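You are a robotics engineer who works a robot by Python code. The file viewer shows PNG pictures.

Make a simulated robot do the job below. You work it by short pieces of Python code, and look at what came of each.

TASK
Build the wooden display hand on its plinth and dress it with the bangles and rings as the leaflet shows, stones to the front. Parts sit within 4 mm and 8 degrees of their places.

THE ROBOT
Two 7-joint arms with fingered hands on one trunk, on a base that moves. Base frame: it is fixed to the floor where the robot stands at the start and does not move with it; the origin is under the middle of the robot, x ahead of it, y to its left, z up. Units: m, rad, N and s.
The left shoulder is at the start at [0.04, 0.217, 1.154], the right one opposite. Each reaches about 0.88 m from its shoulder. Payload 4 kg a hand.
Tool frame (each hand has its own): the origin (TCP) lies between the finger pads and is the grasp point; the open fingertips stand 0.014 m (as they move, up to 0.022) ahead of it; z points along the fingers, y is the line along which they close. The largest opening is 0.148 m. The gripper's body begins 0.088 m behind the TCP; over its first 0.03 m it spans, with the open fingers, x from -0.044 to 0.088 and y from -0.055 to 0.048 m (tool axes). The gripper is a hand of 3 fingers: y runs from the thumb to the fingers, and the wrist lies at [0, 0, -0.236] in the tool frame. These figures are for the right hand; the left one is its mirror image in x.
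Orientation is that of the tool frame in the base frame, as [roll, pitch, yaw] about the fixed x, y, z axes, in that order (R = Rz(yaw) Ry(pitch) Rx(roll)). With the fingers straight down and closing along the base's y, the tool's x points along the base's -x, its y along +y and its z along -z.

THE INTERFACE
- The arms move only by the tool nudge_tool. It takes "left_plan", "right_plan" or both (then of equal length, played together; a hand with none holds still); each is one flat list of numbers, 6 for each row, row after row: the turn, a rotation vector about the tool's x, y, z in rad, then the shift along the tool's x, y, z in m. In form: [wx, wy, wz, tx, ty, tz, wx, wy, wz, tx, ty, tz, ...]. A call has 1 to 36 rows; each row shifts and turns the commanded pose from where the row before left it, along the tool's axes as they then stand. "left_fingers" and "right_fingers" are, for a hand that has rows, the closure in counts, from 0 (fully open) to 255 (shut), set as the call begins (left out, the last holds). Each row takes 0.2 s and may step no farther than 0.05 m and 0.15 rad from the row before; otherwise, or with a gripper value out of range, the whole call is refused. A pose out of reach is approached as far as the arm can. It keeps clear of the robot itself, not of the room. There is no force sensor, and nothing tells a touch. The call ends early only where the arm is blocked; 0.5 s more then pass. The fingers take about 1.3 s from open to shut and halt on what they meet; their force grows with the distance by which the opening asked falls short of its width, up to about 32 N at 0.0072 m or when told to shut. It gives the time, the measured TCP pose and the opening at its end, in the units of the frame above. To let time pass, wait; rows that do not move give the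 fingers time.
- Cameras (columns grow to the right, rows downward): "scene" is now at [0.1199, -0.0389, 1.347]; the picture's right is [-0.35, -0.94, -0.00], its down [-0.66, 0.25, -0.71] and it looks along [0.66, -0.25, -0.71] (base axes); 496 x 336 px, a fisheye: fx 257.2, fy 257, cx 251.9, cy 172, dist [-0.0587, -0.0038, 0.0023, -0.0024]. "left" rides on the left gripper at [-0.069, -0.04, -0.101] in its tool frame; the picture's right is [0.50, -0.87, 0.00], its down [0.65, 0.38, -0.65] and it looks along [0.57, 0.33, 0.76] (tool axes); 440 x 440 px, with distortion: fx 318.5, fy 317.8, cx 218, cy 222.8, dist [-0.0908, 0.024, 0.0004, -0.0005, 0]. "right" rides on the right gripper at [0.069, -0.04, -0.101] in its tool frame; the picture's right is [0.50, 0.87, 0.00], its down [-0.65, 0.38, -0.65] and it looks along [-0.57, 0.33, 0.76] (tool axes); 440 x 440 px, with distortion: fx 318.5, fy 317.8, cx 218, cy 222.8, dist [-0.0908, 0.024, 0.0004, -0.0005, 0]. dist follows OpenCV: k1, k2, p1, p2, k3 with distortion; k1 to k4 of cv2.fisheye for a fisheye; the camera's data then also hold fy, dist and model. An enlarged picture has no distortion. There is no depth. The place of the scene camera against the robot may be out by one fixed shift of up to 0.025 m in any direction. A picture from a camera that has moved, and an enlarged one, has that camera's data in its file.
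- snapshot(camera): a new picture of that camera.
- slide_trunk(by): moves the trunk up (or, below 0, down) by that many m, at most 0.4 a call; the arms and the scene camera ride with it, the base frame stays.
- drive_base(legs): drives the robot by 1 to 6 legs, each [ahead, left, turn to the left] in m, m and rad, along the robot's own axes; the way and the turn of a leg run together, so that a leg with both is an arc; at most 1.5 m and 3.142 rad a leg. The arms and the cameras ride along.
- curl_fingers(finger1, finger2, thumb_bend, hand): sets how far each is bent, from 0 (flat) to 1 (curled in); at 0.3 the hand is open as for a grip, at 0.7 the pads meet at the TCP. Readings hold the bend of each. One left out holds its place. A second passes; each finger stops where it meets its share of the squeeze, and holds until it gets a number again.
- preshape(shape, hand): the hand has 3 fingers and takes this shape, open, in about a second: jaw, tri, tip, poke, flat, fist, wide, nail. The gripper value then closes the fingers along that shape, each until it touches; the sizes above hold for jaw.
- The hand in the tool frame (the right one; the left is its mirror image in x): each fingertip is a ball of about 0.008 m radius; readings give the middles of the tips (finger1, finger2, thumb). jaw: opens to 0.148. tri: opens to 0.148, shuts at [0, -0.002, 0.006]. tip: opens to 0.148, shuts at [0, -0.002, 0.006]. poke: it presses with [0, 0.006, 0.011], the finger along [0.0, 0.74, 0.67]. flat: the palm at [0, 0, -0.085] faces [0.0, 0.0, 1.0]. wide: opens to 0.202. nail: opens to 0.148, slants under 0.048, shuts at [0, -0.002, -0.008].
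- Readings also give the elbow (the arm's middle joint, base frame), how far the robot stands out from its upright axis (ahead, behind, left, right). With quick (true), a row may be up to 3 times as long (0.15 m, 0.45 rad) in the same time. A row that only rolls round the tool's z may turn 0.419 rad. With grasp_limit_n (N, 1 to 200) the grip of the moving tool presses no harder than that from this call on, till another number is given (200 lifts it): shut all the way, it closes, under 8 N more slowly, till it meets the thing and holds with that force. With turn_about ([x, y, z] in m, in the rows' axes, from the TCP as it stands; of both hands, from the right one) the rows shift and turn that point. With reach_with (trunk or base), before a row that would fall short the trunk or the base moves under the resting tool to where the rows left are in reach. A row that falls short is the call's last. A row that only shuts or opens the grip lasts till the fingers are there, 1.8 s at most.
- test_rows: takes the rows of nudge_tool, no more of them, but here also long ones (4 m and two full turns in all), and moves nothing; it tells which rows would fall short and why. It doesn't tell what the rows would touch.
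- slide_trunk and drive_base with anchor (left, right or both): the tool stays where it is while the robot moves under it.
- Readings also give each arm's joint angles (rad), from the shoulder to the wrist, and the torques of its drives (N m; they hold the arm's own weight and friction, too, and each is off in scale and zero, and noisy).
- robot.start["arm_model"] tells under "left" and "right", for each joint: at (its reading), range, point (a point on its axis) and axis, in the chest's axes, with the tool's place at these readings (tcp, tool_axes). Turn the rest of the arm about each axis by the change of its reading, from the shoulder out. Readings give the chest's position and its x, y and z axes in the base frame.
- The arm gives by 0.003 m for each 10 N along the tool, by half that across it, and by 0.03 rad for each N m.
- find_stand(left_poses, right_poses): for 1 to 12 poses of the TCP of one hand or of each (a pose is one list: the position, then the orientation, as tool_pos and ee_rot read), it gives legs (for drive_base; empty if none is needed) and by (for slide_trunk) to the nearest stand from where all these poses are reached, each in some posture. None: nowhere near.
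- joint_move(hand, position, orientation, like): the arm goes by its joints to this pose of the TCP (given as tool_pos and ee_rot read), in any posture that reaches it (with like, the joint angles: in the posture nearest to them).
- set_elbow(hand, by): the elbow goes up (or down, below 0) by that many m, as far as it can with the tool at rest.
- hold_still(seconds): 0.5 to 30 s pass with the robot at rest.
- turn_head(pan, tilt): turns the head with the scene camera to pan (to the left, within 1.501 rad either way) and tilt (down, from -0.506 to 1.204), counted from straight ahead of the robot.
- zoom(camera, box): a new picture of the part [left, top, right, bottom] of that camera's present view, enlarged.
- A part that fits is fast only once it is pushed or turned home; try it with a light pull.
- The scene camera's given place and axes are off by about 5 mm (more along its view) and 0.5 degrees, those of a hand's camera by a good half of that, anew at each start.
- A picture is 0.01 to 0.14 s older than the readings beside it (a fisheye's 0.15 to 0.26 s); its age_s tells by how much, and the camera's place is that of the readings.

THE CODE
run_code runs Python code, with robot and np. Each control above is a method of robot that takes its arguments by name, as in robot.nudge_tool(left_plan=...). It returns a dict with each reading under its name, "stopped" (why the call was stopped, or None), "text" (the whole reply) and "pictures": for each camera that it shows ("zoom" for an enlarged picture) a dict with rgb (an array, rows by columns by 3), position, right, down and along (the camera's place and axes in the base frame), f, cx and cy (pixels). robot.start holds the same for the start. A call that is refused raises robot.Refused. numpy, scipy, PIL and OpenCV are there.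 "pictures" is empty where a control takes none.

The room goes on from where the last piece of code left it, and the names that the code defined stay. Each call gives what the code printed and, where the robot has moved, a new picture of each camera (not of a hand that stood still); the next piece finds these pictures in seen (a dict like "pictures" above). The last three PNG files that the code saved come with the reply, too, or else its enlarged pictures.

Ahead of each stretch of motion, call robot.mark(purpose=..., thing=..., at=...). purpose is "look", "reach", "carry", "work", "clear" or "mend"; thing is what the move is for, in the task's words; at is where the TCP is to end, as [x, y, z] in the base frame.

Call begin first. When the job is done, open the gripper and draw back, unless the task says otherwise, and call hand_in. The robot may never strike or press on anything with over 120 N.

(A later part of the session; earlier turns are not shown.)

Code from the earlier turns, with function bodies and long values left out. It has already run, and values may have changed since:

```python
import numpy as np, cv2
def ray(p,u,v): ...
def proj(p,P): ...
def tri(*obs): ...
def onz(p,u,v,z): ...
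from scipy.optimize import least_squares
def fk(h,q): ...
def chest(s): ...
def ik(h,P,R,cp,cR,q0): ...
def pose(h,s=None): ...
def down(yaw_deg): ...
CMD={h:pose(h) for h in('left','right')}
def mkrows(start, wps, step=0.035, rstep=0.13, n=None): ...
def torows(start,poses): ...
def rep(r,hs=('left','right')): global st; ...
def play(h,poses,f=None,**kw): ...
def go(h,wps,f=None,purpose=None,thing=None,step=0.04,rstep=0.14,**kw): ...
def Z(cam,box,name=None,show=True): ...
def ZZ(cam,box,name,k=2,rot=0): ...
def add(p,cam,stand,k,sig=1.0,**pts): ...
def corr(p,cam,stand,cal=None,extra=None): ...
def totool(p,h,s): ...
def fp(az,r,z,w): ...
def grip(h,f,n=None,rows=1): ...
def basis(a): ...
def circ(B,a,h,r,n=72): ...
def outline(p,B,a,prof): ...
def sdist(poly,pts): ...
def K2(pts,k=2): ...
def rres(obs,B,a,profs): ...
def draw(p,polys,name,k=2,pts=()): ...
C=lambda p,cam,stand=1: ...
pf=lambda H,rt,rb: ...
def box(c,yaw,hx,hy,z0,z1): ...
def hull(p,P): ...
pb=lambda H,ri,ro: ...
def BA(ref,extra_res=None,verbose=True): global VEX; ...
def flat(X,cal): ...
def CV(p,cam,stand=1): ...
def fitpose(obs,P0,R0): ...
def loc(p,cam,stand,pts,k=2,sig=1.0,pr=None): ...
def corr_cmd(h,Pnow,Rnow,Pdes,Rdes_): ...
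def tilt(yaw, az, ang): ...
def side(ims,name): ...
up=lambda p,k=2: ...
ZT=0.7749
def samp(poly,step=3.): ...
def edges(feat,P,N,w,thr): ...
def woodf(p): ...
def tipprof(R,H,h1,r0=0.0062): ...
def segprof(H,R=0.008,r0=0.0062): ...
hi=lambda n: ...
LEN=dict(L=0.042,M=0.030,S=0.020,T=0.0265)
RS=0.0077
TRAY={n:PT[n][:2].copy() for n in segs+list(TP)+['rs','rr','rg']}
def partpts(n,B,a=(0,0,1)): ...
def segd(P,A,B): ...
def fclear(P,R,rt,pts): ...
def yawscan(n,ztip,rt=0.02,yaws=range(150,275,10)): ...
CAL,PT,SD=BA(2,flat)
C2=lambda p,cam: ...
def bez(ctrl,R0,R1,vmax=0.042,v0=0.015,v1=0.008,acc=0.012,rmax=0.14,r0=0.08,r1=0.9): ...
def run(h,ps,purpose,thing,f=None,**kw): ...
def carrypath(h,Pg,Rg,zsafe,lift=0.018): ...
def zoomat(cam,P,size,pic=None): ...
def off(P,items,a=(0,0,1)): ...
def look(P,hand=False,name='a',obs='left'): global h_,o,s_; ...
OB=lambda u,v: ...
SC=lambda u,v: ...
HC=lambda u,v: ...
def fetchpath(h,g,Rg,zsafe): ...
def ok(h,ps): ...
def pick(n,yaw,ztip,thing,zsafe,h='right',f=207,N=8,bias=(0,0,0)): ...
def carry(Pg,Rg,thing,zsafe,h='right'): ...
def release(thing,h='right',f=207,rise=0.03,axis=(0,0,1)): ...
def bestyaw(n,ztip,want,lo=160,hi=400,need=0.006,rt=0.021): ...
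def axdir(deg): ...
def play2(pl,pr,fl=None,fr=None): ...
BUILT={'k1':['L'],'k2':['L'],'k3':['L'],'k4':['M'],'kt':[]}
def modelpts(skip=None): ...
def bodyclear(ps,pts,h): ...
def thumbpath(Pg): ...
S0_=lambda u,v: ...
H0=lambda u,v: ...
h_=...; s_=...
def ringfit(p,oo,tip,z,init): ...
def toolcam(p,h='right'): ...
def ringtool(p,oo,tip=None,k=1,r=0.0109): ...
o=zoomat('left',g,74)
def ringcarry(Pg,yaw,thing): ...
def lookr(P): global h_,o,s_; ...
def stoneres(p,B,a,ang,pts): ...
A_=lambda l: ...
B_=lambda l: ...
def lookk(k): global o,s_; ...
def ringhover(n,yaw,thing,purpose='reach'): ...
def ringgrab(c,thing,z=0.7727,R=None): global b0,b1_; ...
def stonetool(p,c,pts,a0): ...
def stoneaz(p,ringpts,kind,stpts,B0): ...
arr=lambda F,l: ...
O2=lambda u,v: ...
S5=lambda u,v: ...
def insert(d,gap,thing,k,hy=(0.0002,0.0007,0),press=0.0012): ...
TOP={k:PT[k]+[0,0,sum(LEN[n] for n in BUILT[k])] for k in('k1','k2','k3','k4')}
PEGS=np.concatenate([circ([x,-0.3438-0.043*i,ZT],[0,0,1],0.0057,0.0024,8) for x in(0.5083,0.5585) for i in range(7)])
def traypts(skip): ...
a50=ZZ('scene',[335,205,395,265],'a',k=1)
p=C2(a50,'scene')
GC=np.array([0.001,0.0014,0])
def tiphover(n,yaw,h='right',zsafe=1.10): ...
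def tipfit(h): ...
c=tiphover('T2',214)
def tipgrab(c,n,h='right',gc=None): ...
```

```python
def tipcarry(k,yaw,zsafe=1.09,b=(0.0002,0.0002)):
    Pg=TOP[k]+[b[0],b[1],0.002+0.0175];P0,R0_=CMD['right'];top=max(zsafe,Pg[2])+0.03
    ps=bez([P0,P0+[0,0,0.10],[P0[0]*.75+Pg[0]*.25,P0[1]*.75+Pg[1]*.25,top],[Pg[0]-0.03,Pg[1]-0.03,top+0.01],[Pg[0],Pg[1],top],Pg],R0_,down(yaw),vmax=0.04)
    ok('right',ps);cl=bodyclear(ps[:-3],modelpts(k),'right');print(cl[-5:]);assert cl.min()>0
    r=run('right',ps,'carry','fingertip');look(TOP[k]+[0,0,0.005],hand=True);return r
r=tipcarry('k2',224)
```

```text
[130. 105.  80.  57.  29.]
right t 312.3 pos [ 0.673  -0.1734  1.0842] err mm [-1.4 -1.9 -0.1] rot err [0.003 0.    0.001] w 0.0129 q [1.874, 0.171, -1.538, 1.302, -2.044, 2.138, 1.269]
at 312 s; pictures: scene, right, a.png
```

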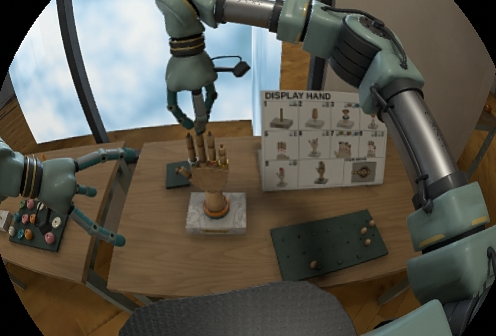

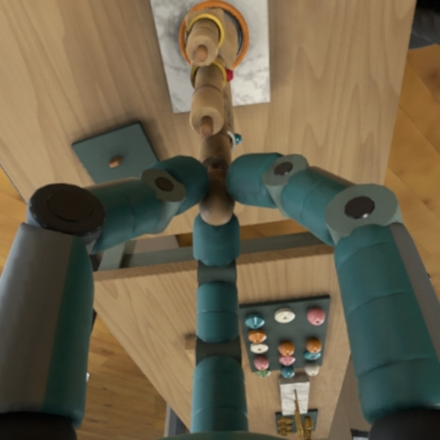

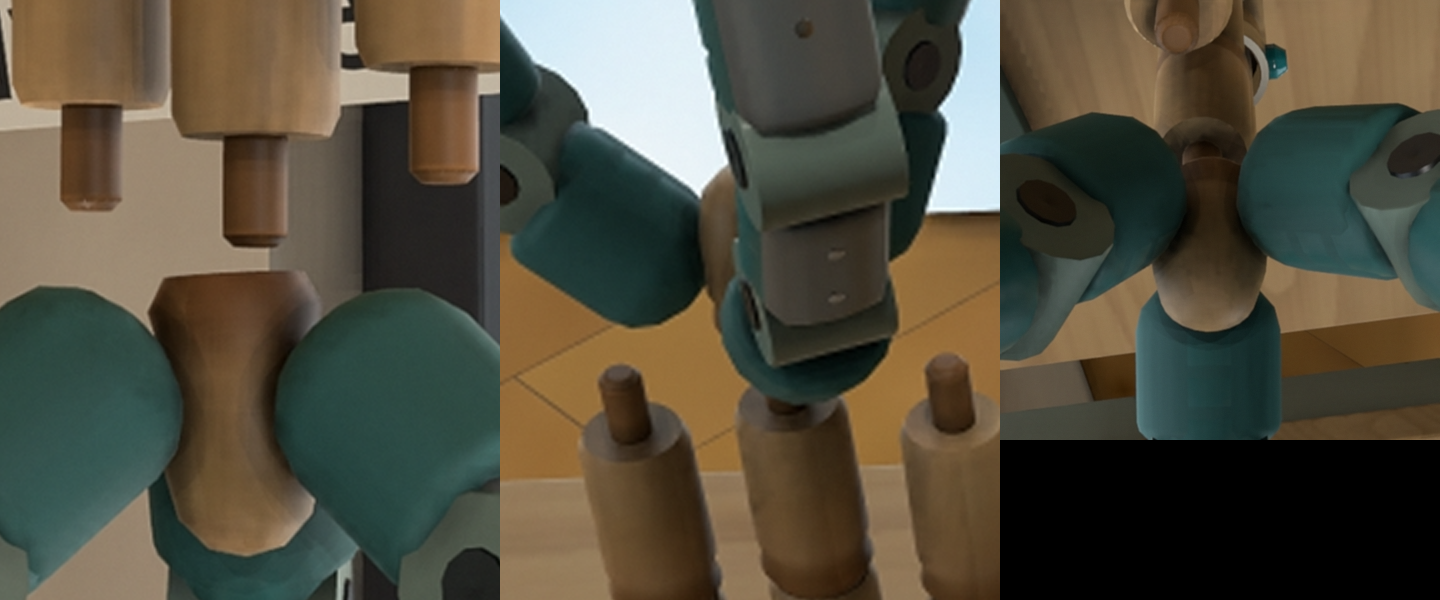

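```python
d=off(TOP['k2'],[(o,'left',OB(255,230),OB(233,278),1),(s_,'scene',SC(787,405),SC(756,230),0.4),(h_,'right',HC(1202,150),HC(1213,175),0.7)])
P1=CMD['right'][0]-d+[0.0001,0.0003,0]
r=go('right',[(P1-[0,0,0.0012],None,0.003)],purpose='carry',thing='fingertip')
look(TOP['k2']+[0,0,0.005],hand=True)
```

```text
offset mm [-1.98 -0.59  0.  ] res [-0.04  0.08 -0.05  0.  ]
right t 312.9 pos [ 0.6756 -0.1716  1.0837] err mm [-0.9 -1.   0.6] rot err [ 0.003  0.    -0.001] w 0.0129 q [1.873, 0.166, -1.541, 1.29, -2.044, 2.136, 1.262]
at 313 s; pictures: scene, a.png
```

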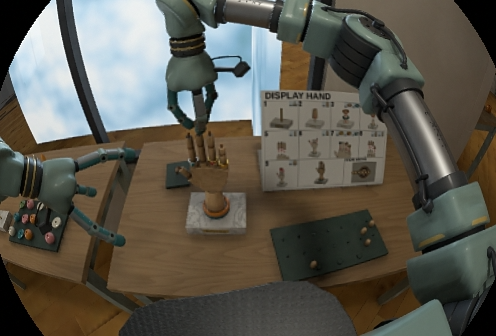

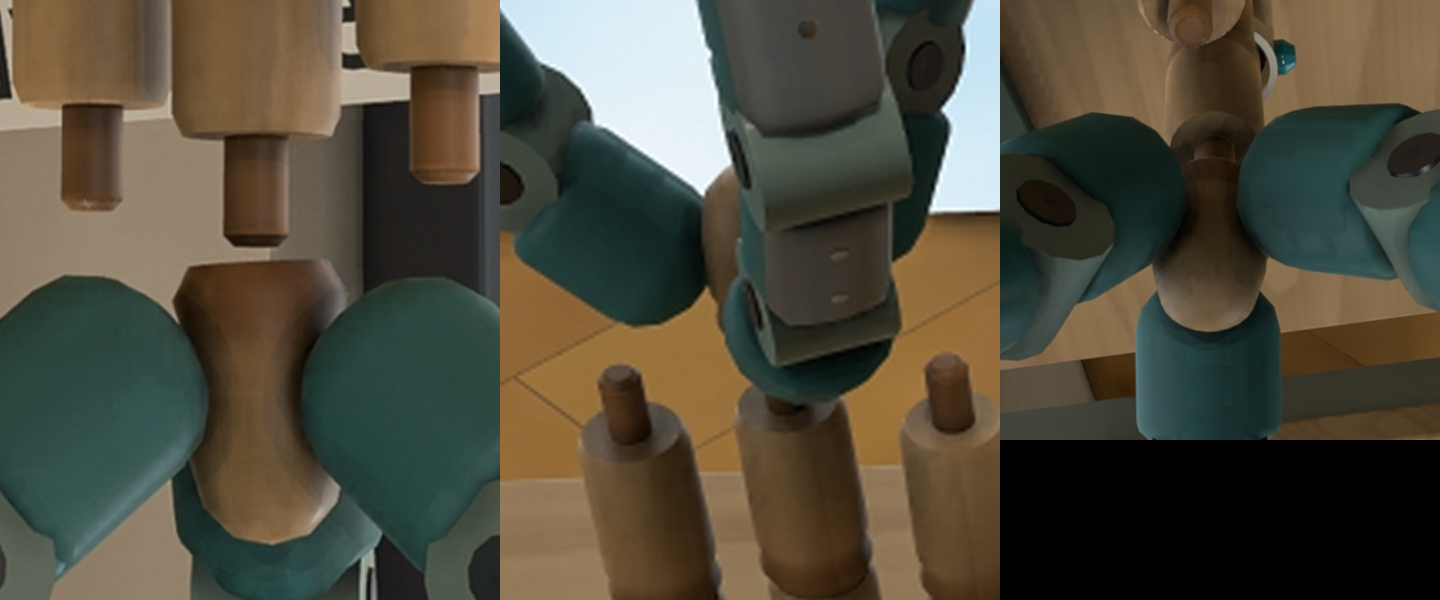

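```python
import inspect
insert(np.zeros(3),0.0016,'fingertip','k2',hy=(0,0,0))
```

```text
right t 314.2 pos [ 0.6757 -0.1722  1.0719] err mm [-0.8 -1.6  1.6] rot err [ 0.003  0.    -0.001] w 0.0129 q [1.85, 0.171, -1.539, 1.307, -2.053, 2.117, 1.283]
[[0.0116, 0.0062, 0.0056], [-0.0133, 0.0057, 0.0052], [-0.0002, -0.0144, 0.0051]]
at 314 s; pictures: scene, right, a.png
```

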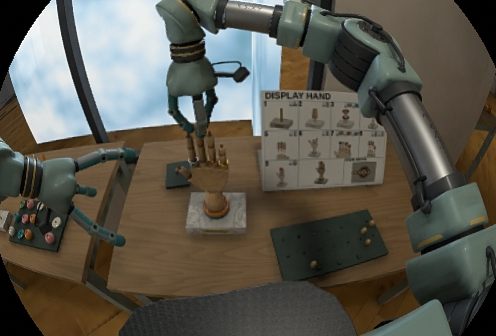

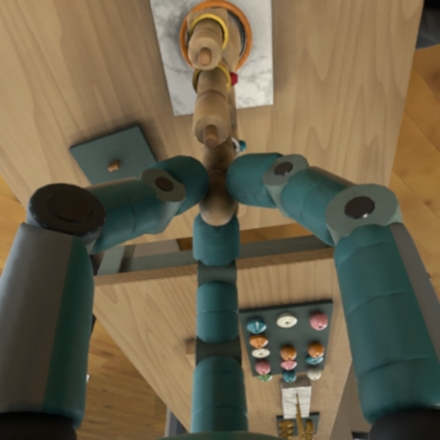

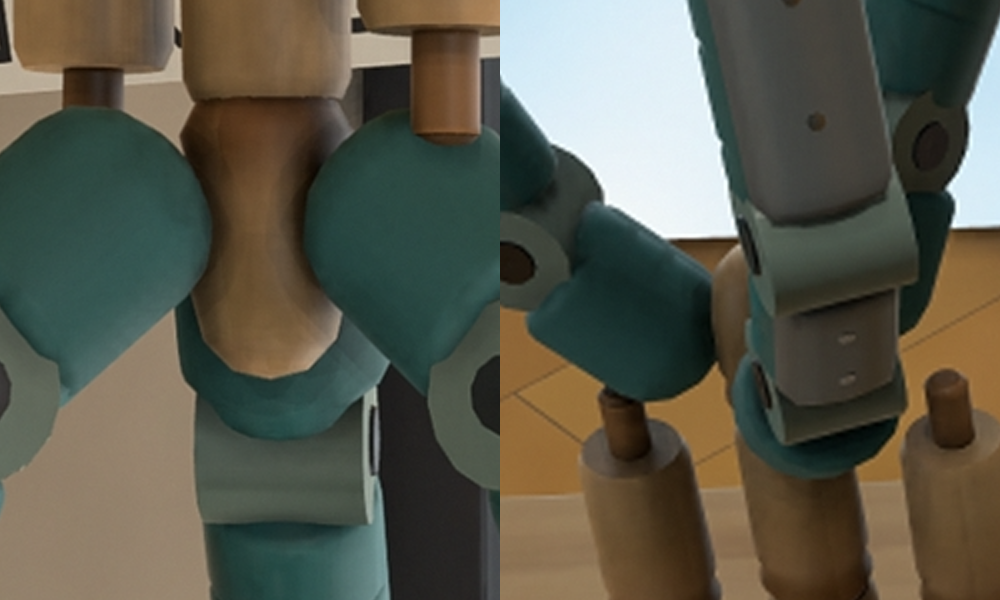

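```python
r=release('fingertip');BUILT['k2'].append('T')
look(TOP['k2']+[0,0,0.008])
for n in ['T3','T4','T5']:
    for want in (228,171):
        bestyaw(n,0.0125,want,need=0.005,rt=0.02)
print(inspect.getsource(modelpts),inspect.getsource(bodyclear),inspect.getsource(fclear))
```

```text
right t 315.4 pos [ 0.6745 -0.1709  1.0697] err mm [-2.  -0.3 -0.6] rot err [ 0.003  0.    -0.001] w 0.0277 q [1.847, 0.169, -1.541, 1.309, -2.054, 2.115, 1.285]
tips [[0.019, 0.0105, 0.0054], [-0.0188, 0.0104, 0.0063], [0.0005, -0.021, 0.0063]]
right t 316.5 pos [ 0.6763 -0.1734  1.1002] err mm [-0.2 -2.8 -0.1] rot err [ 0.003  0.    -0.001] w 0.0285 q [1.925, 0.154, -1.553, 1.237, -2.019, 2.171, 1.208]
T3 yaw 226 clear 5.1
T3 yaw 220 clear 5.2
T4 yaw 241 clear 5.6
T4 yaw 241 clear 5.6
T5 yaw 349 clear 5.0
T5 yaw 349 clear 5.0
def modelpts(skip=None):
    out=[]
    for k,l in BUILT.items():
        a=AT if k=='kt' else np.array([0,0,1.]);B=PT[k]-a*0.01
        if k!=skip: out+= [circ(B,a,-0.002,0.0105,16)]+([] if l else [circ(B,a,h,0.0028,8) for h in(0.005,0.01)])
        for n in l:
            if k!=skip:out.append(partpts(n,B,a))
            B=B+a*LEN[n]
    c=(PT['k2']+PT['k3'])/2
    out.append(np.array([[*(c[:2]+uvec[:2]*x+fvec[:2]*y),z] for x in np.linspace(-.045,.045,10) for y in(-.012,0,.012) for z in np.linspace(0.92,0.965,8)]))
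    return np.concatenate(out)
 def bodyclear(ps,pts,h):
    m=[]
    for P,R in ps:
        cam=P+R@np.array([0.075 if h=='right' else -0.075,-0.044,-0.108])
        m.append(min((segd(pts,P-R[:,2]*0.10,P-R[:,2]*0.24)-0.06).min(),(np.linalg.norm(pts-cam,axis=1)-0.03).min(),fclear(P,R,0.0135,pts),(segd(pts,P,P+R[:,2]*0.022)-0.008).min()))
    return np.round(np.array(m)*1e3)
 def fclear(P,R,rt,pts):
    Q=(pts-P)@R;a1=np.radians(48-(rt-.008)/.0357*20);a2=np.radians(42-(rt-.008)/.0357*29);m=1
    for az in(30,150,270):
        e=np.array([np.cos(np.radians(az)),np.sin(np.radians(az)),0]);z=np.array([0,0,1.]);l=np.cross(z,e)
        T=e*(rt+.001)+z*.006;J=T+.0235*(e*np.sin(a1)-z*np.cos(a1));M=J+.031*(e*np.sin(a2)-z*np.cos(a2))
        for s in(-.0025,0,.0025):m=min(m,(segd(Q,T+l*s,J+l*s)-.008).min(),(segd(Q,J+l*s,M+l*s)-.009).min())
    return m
at 316 s; pictures: scene, right, a.png
```

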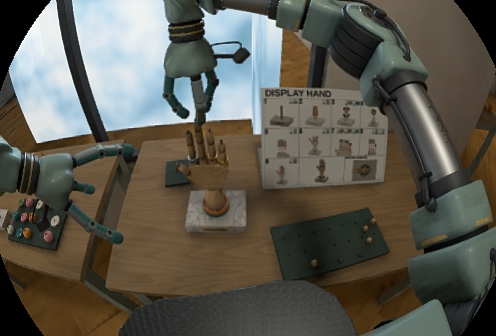

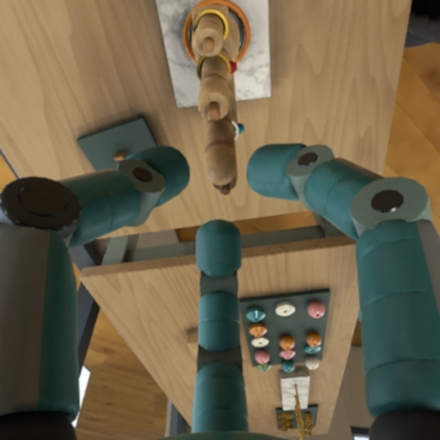

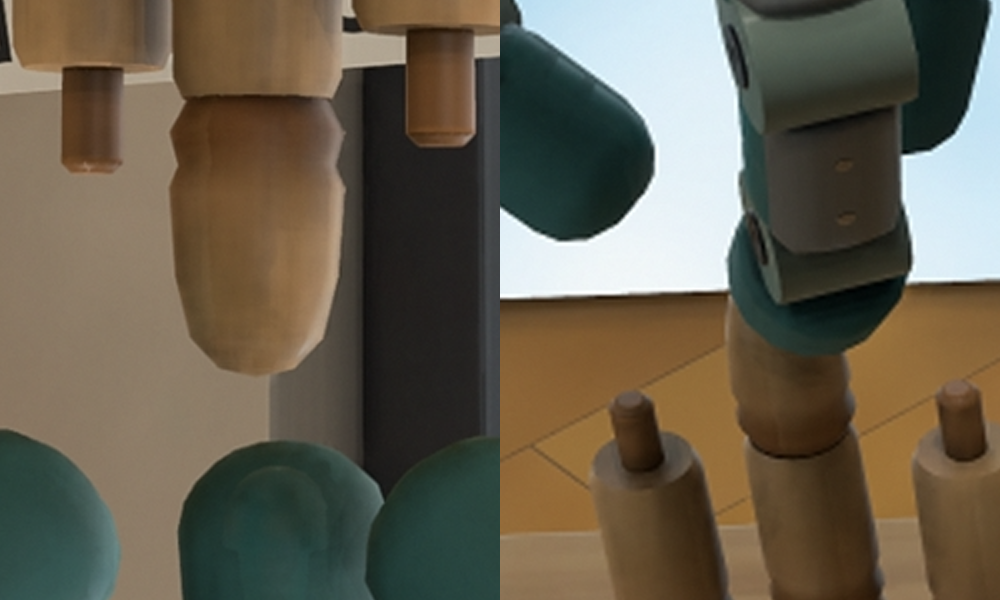

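```python
A=np.r_[TRAY['T3'],ZT+0.034]
ps=fetchpath('right',A,down(226),1.11);pts=modelpts()
print([round(fclear(P,R,0.021,pts)*1e3) for P,R in ps[:8]])
c=tiphover('T3',226,zsafe=1.11)
```

```text
[22, 29, 53, 77, 101, 126, 149, 172]
right t 321.4 pos [ 0.4858 -0.5667  0.8098] err mm [-2.  -0.1  0.9] rot err [ 0.001 -0.    -0.003] w 0.0251 q [1.368, 1.408, -1.749, 2.215, -2.283, 1.536, 1.215]
tip in tool [0.7417 0.1604 0.3452] 98 1.4557151264557722
at 321 s; pictures: scene, right, a.png
```

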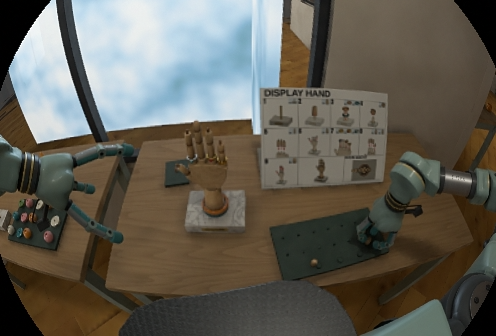

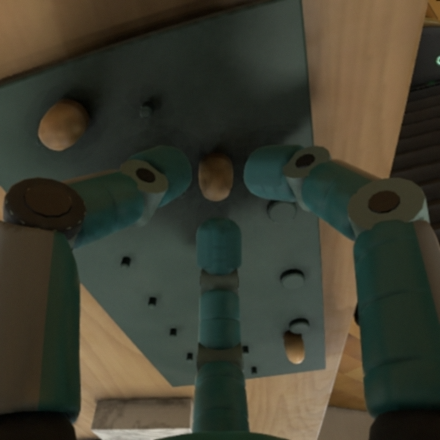

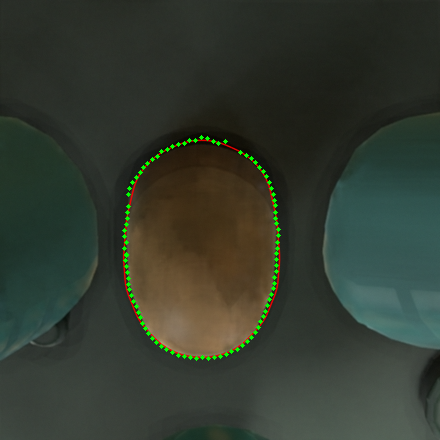

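```python
r=tipgrab(c,'T3')
```

```text
[ 0.0011 -0.0007 -0.    ]
right t 322.5 pos [ 0.4888 -0.5687  0.7921] err mm [-0.  -1.5 -0.3] rot err [ 0.001 -0.    -0.003] w 0.0251 q [1.33, 1.395, -1.759, 2.192, -2.297, 1.487, 1.237]
right t 323.7 pos [ 0.4888 -0.5688  0.7919] err mm [-0.  -1.6 -0.5] rot err [ 0.001 -0.    -0.003] w 0.0107 q [1.33, 1.395, -1.759, 2.192, -2.297, 1.487, 1.237]
tips [[0.0124, 0.0071, 0.0056], [-0.0114, 0.0067, 0.006], [0.0005, -0.0123, 0.0057]]
right t 324.6 pos [ 0.4883 -0.5688  0.8045] err mm [-0.5 -1.6  0.1] rot err [ 0.001 -0.    -0.003] w 0.0108 q [1.351, 1.407, -1.745, 2.208, -2.286, 1.522, 1.218]
[[0.0124, 0.0071, 0.0056], [-0.0114, 0.0067, 0.006], [0.0005, -0.0123, 0.0057]]
at 325 s; pictures: scene, right, a.png
```

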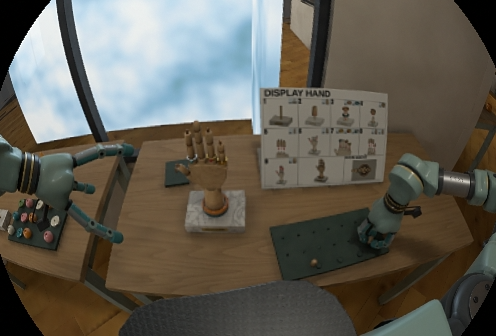

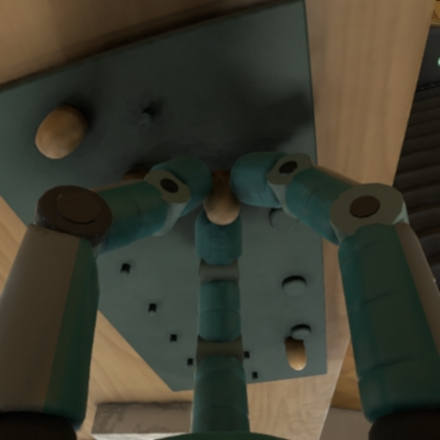

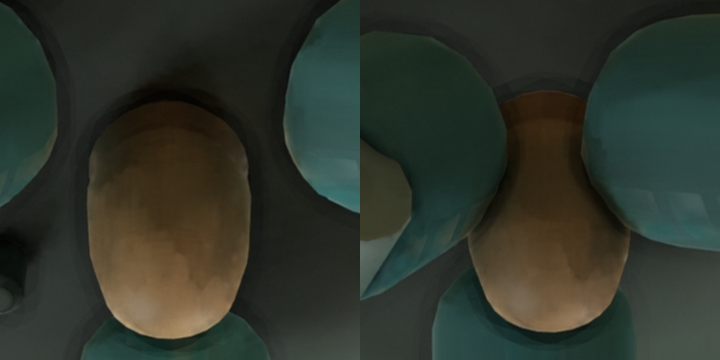

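```python
pts=modelpts('k1');Pf=TOP['k1']+[0,0,0.0075]
for y in range(205,255,4):print(y,[round(min(fclear(Pf+[0,0,dz],down(y),rt,pts) for dz in (0,.01,.02))*1e3,1) for rt in (0.0135,0.017,0.021)])
```

```text
205 [np.float64(-5.4), np.float64(-5.7), np.float64(-4.8)]
209 [np.float64(-4.3), np.float64(-4.4), np.float64(-3.3)]
213 [np.float64(-3.2), np.float64(-3.1), np.float64(-1.8)]
217 [np.float64(-2.1), np.float64(-1.8), np.float64(-0.3)]
221 [np.float64(-1.0), np.float64(-0.6), np.float64(1.1)]
225 [np.float64(-0.0), np.float64(0.7), np.float64(2.4)]
229 [np.float64(1.0), np.float64(1.9), np.float64(3.7)]
233 [np.float64(1.1), np.float64(1.8), np.float64(3.8)]
237 [np.float64(0.0), np.float64(0.6), np.float64(2.4)]
241 [np.float64(-1.1), np.float64(-0.7), np.float64(0.9)]
245 [np.float64(-2.2), np.float64(-1.9), np.float64(-0.5)]
249 [np.float64(-3.4), np.float64(-3.1), np.float64(-2.0)]
253 [np.float64(-4.5), np.float64(-4.4), np.float64(-3.4)]
at 325 s; pictures: none, as the robot has not moved
```

```python
r=tipcarry('k1',231,zsafe=1.12,b=(0.0012,0.0008))
```

```text
[114.  93.  70.  44.  17.]
right t 329.5 pos [ 0.6797 -0.1501  1.0797] err mm [ 0.8 -1.   0.5] rot err [ 0.001  0.001 -0.001] w 0.0106 q [1.899, 0.096, -1.58, 1.197, -1.998, 2.112, 1.126]
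at 330 s; pictures: scene, right, a.png
```

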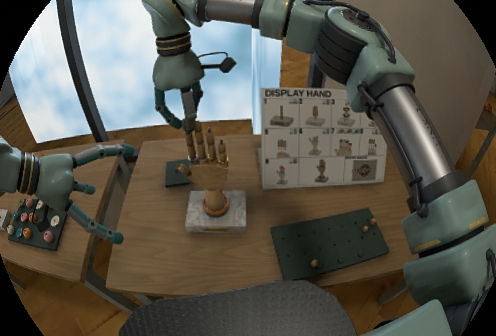

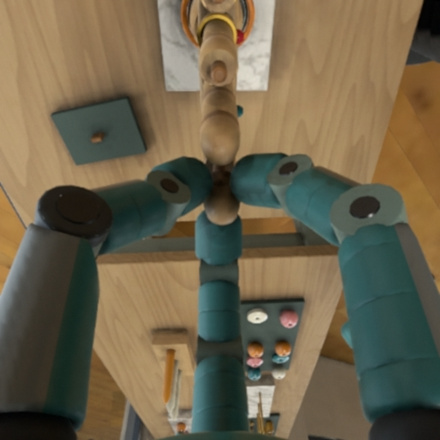

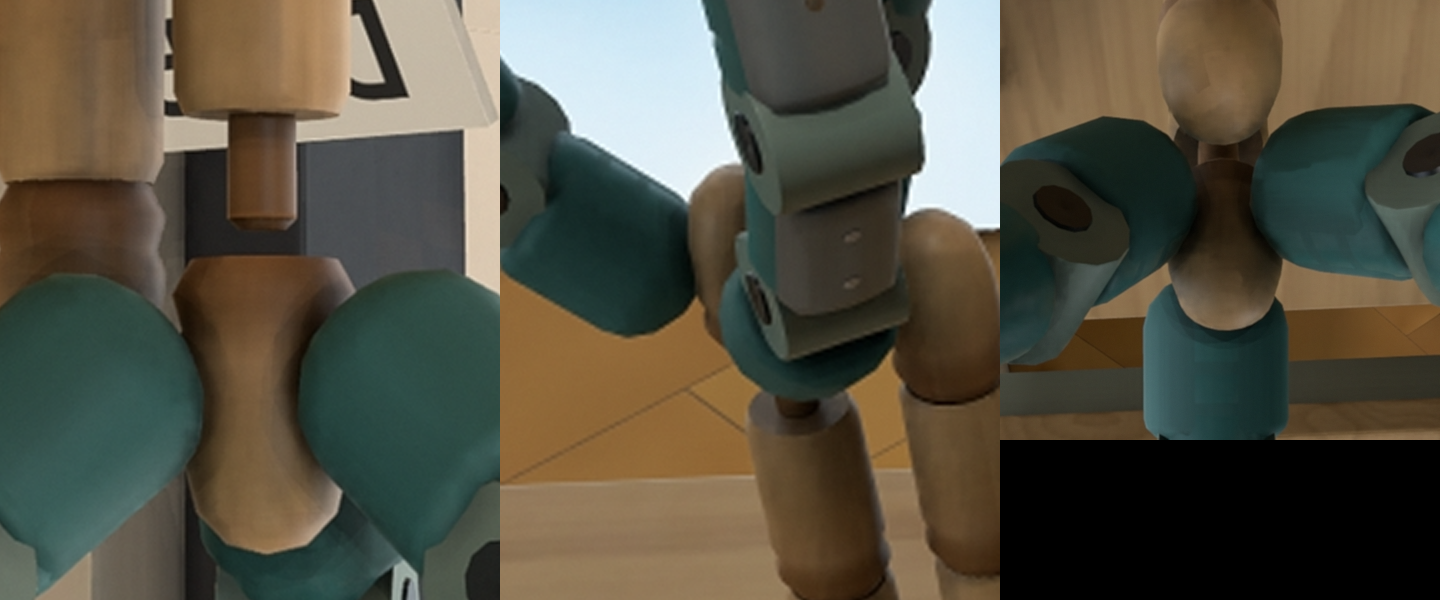

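```python
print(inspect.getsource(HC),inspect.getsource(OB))
d=off(TOP['k1'],[(o,'left',OB(262,225),OB(265,257),1),(h_,'right',HC(1219,150),HC(1224,175),1)])
z=Z('right',[185,150,255,230]);side([z['rgb']],'b')
```

```text
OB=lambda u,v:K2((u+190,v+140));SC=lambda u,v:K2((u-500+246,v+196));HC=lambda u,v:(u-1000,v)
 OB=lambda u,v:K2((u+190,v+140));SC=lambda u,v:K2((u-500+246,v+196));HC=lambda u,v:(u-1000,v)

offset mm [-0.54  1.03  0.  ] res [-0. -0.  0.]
at 330 s; pictures: b.png
```

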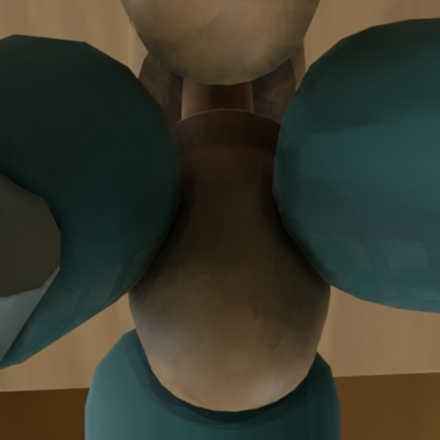

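```python
d=off(TOP['k1'],[(o,'left',OB(262,225),OB(265,257),1),(z,'right',(218.5,95),(229,125),1)])
insert(d,0.0022,'fingertip','k1',hy=(0.0001,0.0005,0))
```

```text
offset mm [-0.69  1.21  0.  ] res [ 0. -0.  0.]
right t 331.1 pos [ 0.6786 -0.1513  1.0655] err mm [-1.1 -1.5 -0.3] rot err [ 0.001  0.001 -0.001] w 0.0106 q [1.874, 0.106, -1.576, 1.225, -2.007, 2.091, 1.154]
[[0.0114, 0.0073, 0.0047], [-0.0114, 0.0067, 0.006], [0.0005, -0.0123, 0.0057]]
at 331 s; pictures: scene, right, a.png
```

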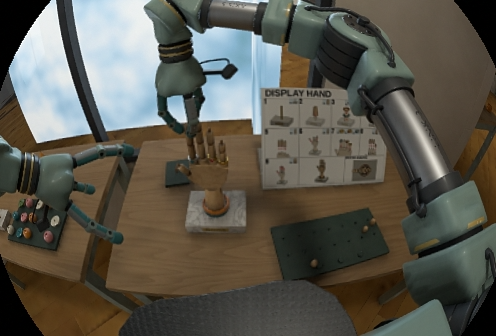

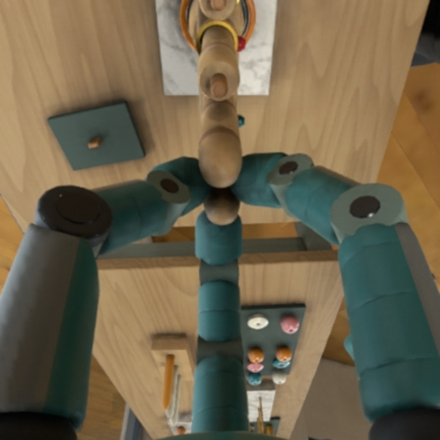

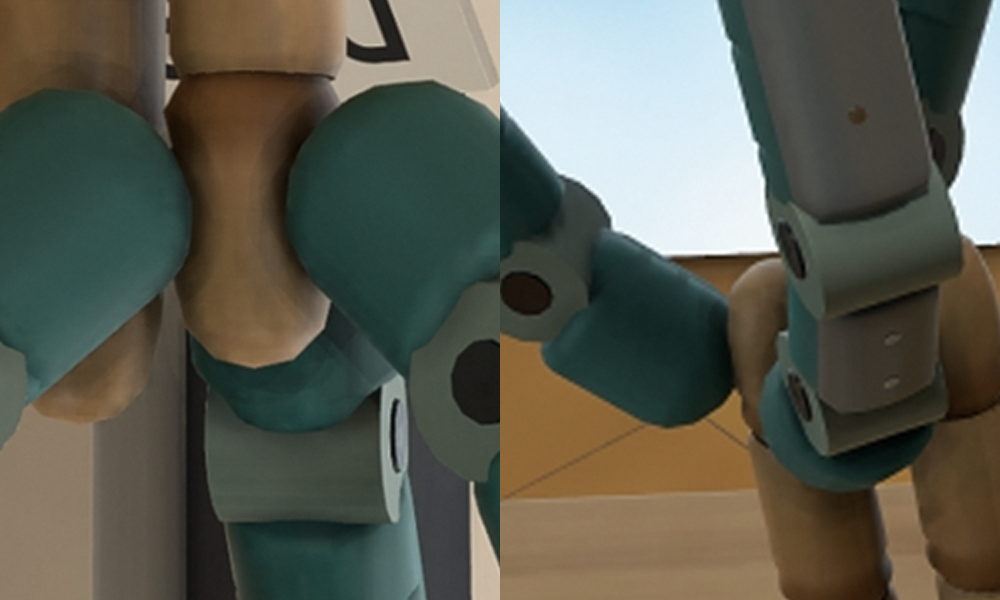

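```python
r=release('fingertip',rise=0.035);BUILT['k1'].append('T')
look(TOP['k1']+[0,0,0.008],name='b')
for n in ['T4','T5']:
    bestyaw(n,0.0125,171,need=0.005,rt=0.02)
pts=modelpts('k3');Pf=TOP['k3']+[0,0,0.0075]
for y in range(159,185,3):print(y,[round(min(fclear(Pf+[0,0,dz],down(y),rt,pts) for dz in (0,.01,.02))*1e3,1) for rt in (0.0135,0.017,0.021)])
```

```text
right t 332.3 pos [ 0.6784 -0.1516  1.0651] err mm [-1.3 -1.8 -0.7] rot err [ 0.001  0.001 -0.001] w 0.027 q [1.874, 0.108, -1.578, 1.227, -2.007, 2.091, 1.154]
tips [[0.0187, 0.0107, 0.0061], [-0.0182, 0.0111, 0.0057], [0.0005, -0.0216, 0.0058]]
right t 333.4 pos [ 0.6788 -0.1516  1.0987] err mm [-0.9 -1.8 -2.1] rot err [ 0.001  0.001 -0.001] w 0.0269 q [1.943, 0.089, -1.59, 1.161, -1.977, 2.143, 1.084]
T4 yaw 241 clear 5.6
T5 yaw 349 clear 5.0
159 [np.float64(-1.8), np.float64(-1.5), np.float64(0.2)]
162 [np.float64(-1.0), np.float64(-0.5), np.float64(1.2)]
165 [np.float64(-0.3), np.float64(0.4), np.float64(2.2)]
168 [np.float64(0.5), np.float64(1.4), np.float64(3.2)]
171 [np.float64(1.3), np.float64(2.3), np.float64(4.2)]
174 [np.float64(0.7), np.float64(1.4), np.float64(3.4)]
177 [np.float64(-0.0), np.float64(0.5), np.float64(2.3)]
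180 [np.float64(-0.8), np.float64(-0.5), np.float64(1.2)]
183 [np.float64(-1.6), np.float64(-1.4), np.float64(0.1)]
at 333 s; pictures: scene, right, b.png
```

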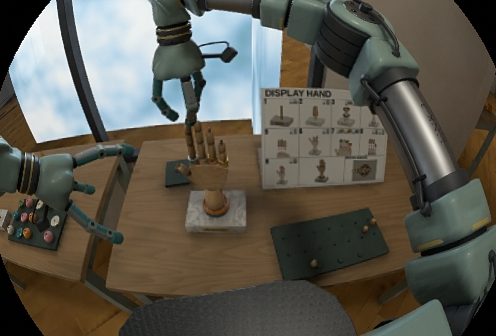

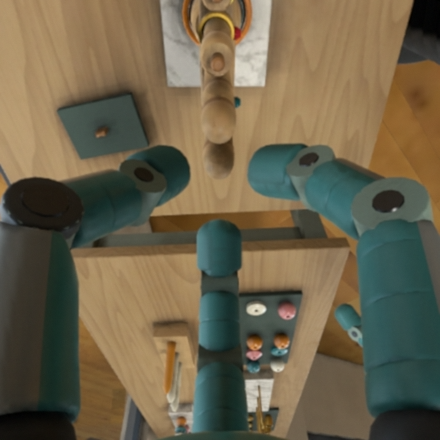

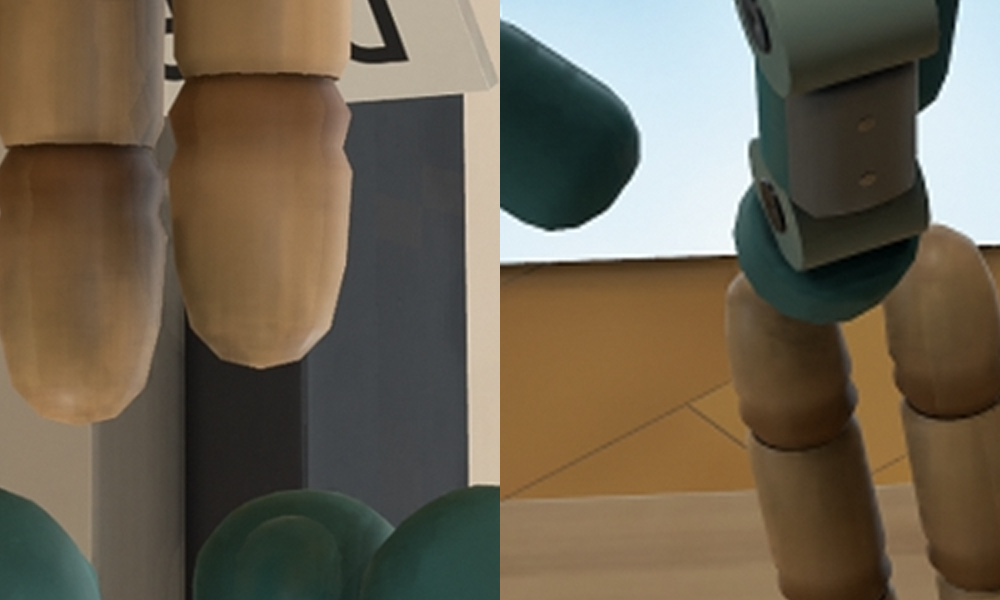

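```python
A=np.r_[TRAY['T4'],ZT+0.034]
ps=fetchpath('right',A,down(241),1.115);pts=modelpts()
print([round(fclear(P,R,0.021,pts)*1e3) for P,R in ps[:8]])
c=tiphover('T4',241,zsafe=1.115)
```

```text
[25, 30, 42, 66, 89, 115, 138, 161]
right t 338.2 pos [ 0.5252 -0.5717  0.8095] err mm [-0.2 -0.2  0.6] rot err [ 0.005  0.001 -0.003] w 0.0249 q [1.419, 1.339, -1.772, 2.082, -2.224, 1.527, 0.887]
tip in tool [ 1.1902 -0.336   0.262 ] 100 1.5123181380702206
at 338 s; pictures: scene, right, a.png
```

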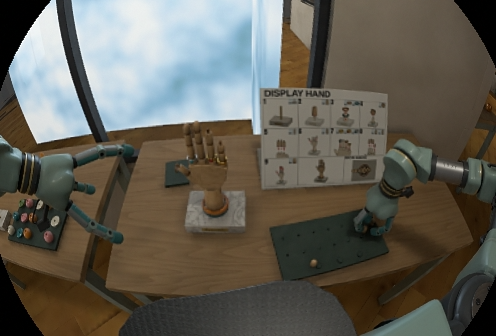

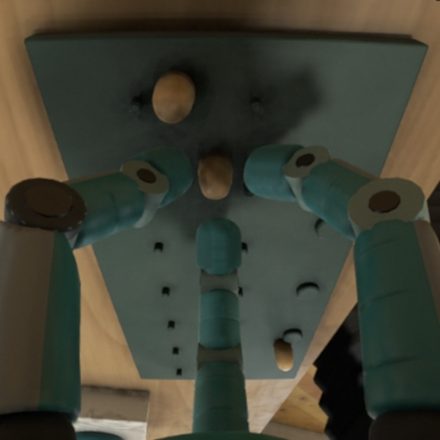

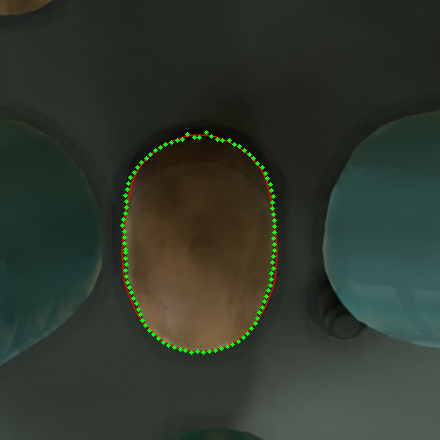

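```python
r=tipgrab(c,'T4')
```

```text
[ 0.0014 -0.001  -0.    ]
right t 339.3 pos [ 0.5262 -0.574   0.7919] err mm [-0.6 -1.5 -0.5] rot err [ 0.005  0.001 -0.003] w 0.0249 q [1.377, 1.325, -1.778, 2.056, -2.232, 1.475, 0.904]
right t 340.6 pos [ 0.5263 -0.574   0.7919] err mm [-0.5 -1.5 -0.5] rot err [ 0.004 -0.001 -0.003] w 0.0124 q [1.377, 1.325, -1.778, 2.056, -2.232, 1.475, 0.904]
tips [[0.0129, 0.0069, 0.0052], [-0.0111, 0.0065, 0.0045], [0.0003, -0.0132, 0.0064]]
right t 341.5 pos [ 0.5264 -0.5723  0.8047] err mm [-0.4  0.2  0.3] rot err [ 0.004 -0.001 -0.003] w 0.0124 q [1.401, 1.335, -1.766, 2.072, -2.227, 1.515, 0.888]
[[0.0129, 0.0069, 0.0052], [-0.0109, 0.0075, 0.0049], [0.0003, -0.0132, 0.0064]]
at 342 s; pictures: scene, right, a.png
```

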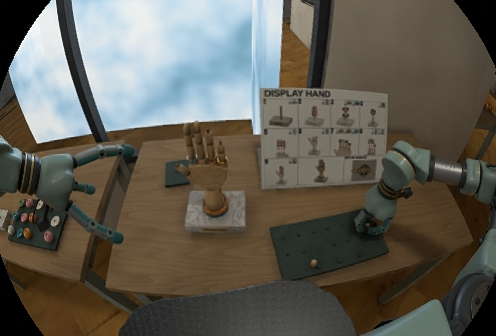

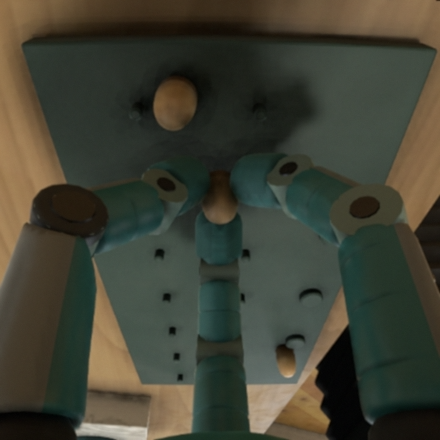

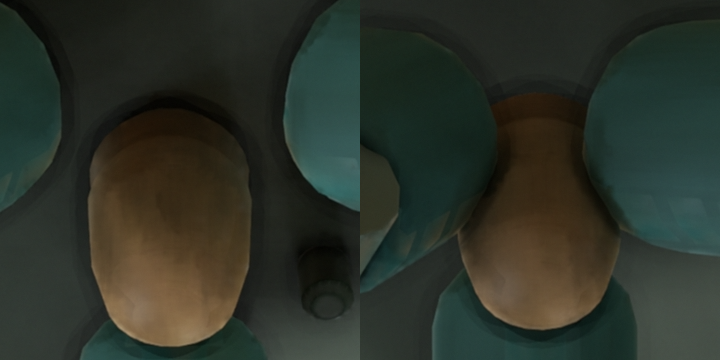

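```python
r=tipcarry('k3',171,zsafe=1.11,b=(0.0012,0.0003))
```

```text
[139. 121. 101.  76.  44.]
right t 346.4 pos [ 0.673  -0.1935  1.0818] err mm [ 1.  -0.4  1.4] rot err [-0.     0.002 -0.001] w 0.0125 q [1.84, 0.222, -1.466, 1.351, -2.143, 2.231, 2.147]
at 346 s; pictures: scene, right, a.png
```

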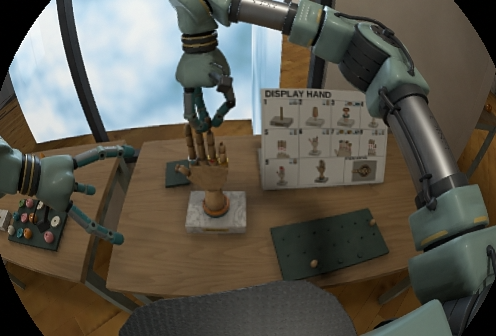

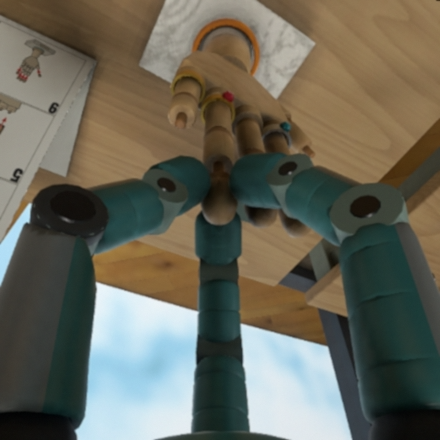

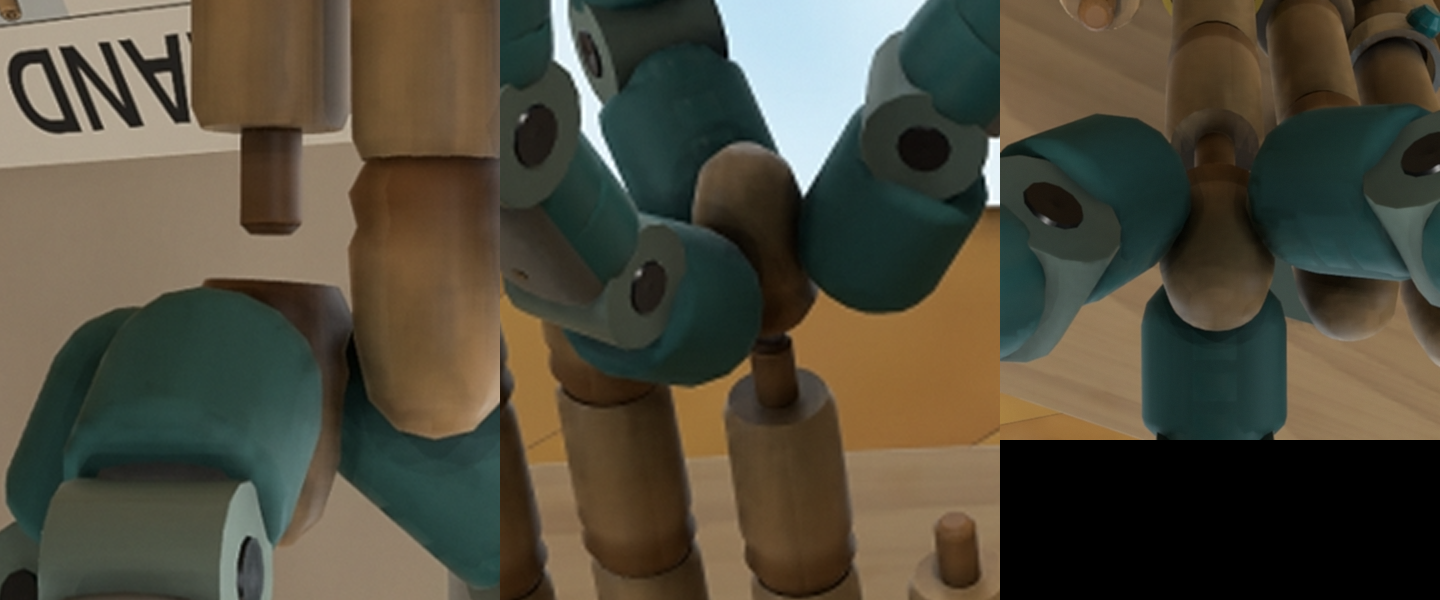

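```python
z=Z('right',[185,145,255,215]);im=np.clip((z['rgb']/255.)**0.7*255,0,255).astype(np.uint8);side([im],'b')
```

```text
at 346 s; pictures: b.png
```

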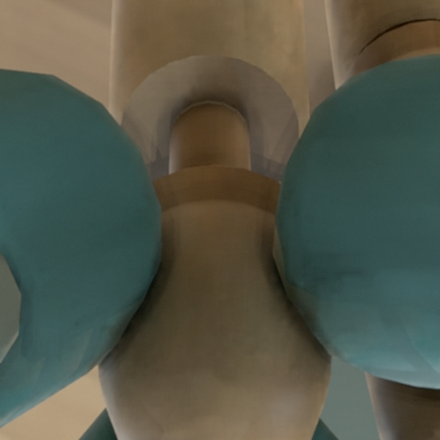

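```python
d=off(TOP['k3'],[(o,'left',OB(271,230),OB(271.5,282),1),(z,'right',(210,160),(214,185),1)])
insert(d,0.0043,'fingertip','k3',hy=(0.0001,0.0005,0),press=0.0009)
```

```text
offset mm [-0.06  0.28  0.  ] res [-0. -0.  0.]
right t 348.3 pos [ 0.6714 -0.1956  1.0659] err mm [-0.8 -2.7  0.7] rot err [ 0.001  0.002 -0.001] w 0.0125 q [1.808, 0.23, -1.466, 1.372, -2.155, 2.208, 2.168]
[[0.0129, 0.0069, 0.0052], [-0.0115, 0.0069, 0.0058], [-0.0005, -0.0127, 0.005]]
at 348 s; pictures: scene, right, a.png
```

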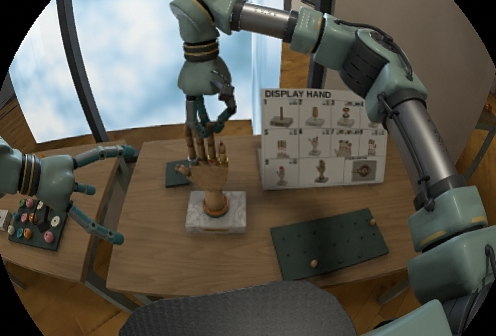

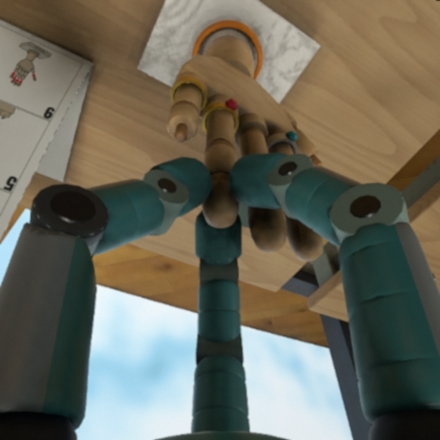

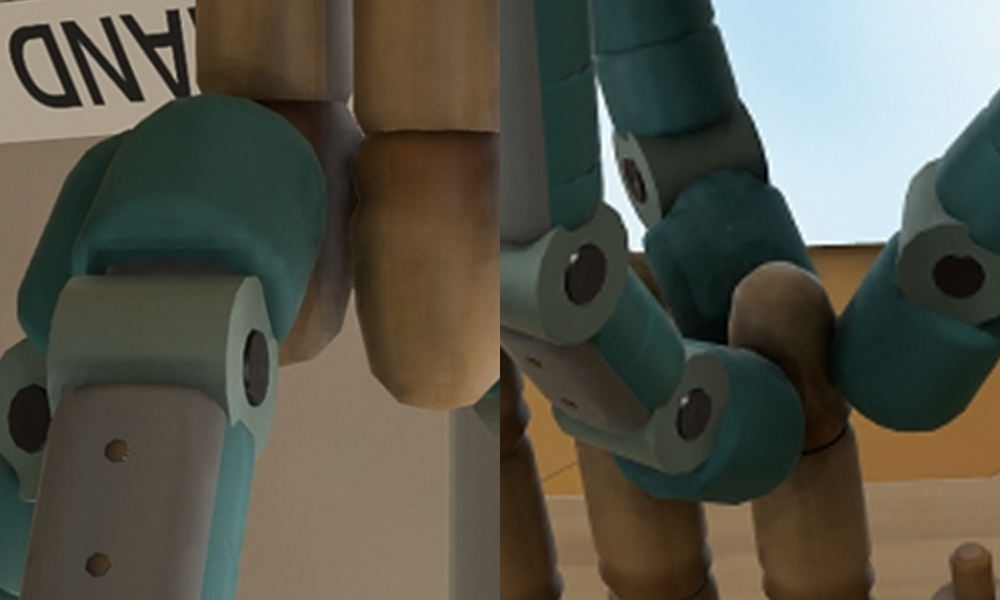

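```python
r=release('fingertip',rise=0.035);BUILT['k3'].append('T')
look(TOP['k3']+[0,0,0.008],name='b')
y5=bestyaw('T5',0.0125,190,need=0.005,rt=0.02)
pts=modelpts('k4');Pf=TOP['k4']+[0,0,0.0075]
for y in range(159,185,3):print(y,[round(min(fclear(Pf+[0,0,dz],down(y),rt,pts) for dz in (0,.01,.02,.03,.04))*1e3,1) for rt in (0.0135,0.017,0.021)])
```

```text
right t 349.4 pos [ 0.6726 -0.1949  1.0641] err mm [ 0.4 -2.  -1.1] rot err [-0.     0.002 -0.001] w 0.0272 q [1.806, 0.23, -1.466, 1.374, -2.155, 2.206, 2.169]
tips [[0.0199, 0.0106, 0.0061], [-0.019, 0.0111, 0.0055], [0.0002, -0.0224, 0.0064]]
right t 350.7 pos [ 0.673  -0.1947  1.1011] err mm [ 0.8 -1.8  0.9] rot err [-0.     0.002 -0.001] w 0.0269 q [1.883, 0.211, -1.478, 1.309, -2.122, 2.253, 2.107]
T5 yaw 232 clear 5.3
159 [np.float64(-1.6), np.float64(-1.2), np.float64(0.5)]
162 [np.float64(-0.8), np.float64(-0.3), np.float64(1.5)]
165 [np.float64(-0.0), np.float64(0.7), np.float64(2.5)]
168 [np.float64(0.7), np.float64(1.6), np.float64(3.5)]
171 [np.float64(1.2), np.float64(2.0), np.float64(4.0)]
174 [np.float64(0.4), np.float64(1.1), np.float64(3.1)]
177 [np.float64(-0.3), np.float64(0.1), np.float64(2.0)]
180 [np.float64(-1.1), np.float64(-0.8), np.float64(0.9)]
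183 [np.float64(-1.9), np.float64(-1.7), np.float64(-0.3)]
at 351 s; pictures: scene, right, b.png
```

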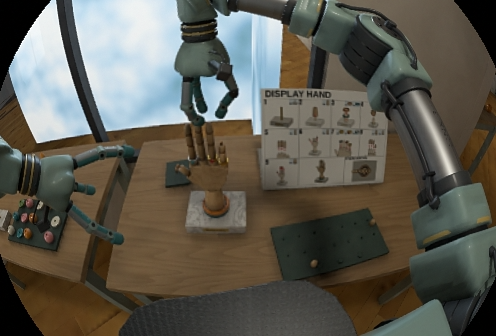

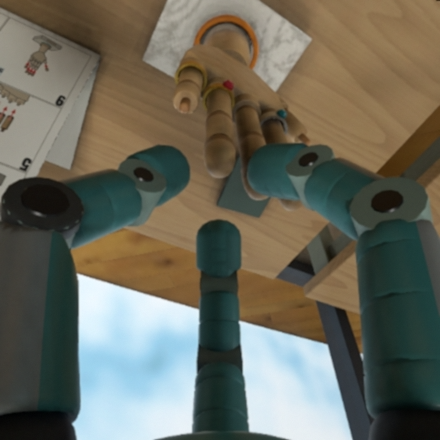

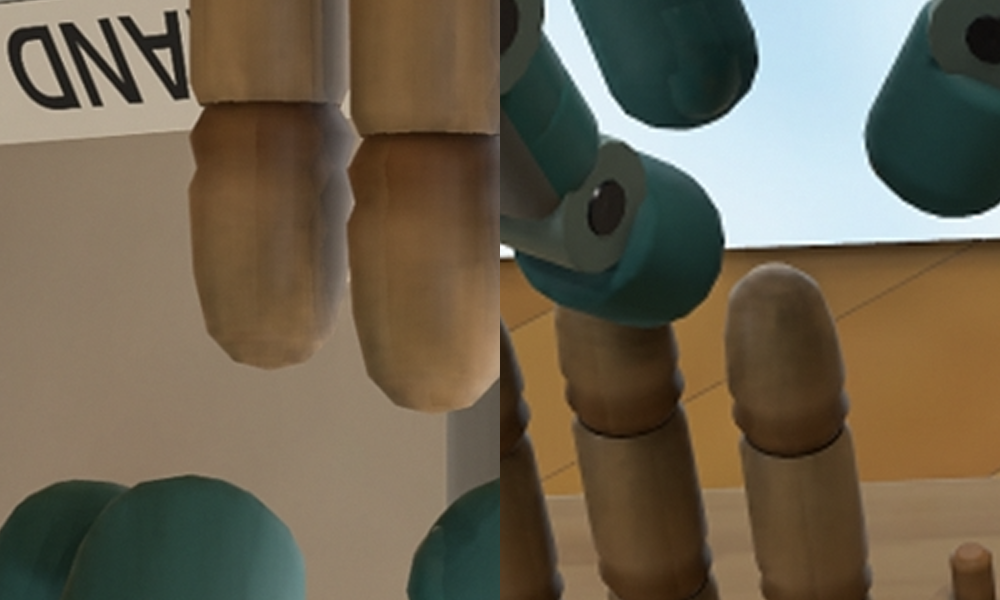

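```python
A=np.r_[TRAY['T5'],ZT+0.034]
ps=fetchpath('right',A,down(y5),1.115);pts=modelpts()
print([round(fclear(P,R,0.021,pts)*1e3) for P,R in ps[:8]])
c=tiphover('T5',y5,zsafe=1.115)
```

```text
[28, 38, 62, 90, 118, 144, 171, 192]
right t 355.5 pos [ 0.5406 -0.6093  0.8098] err mm [-1.4 -2.1  0.9] rot err [ 0.005 -0.     0.001] w 0.0252 q [1.44, 1.361, -1.787, 1.958, -2.164, 1.496, 0.899]
tip in tool [-0.2295  0.4358  0.3035] 100 1.233372674975735
at 356 s; pictures: scene, right, a.png
```

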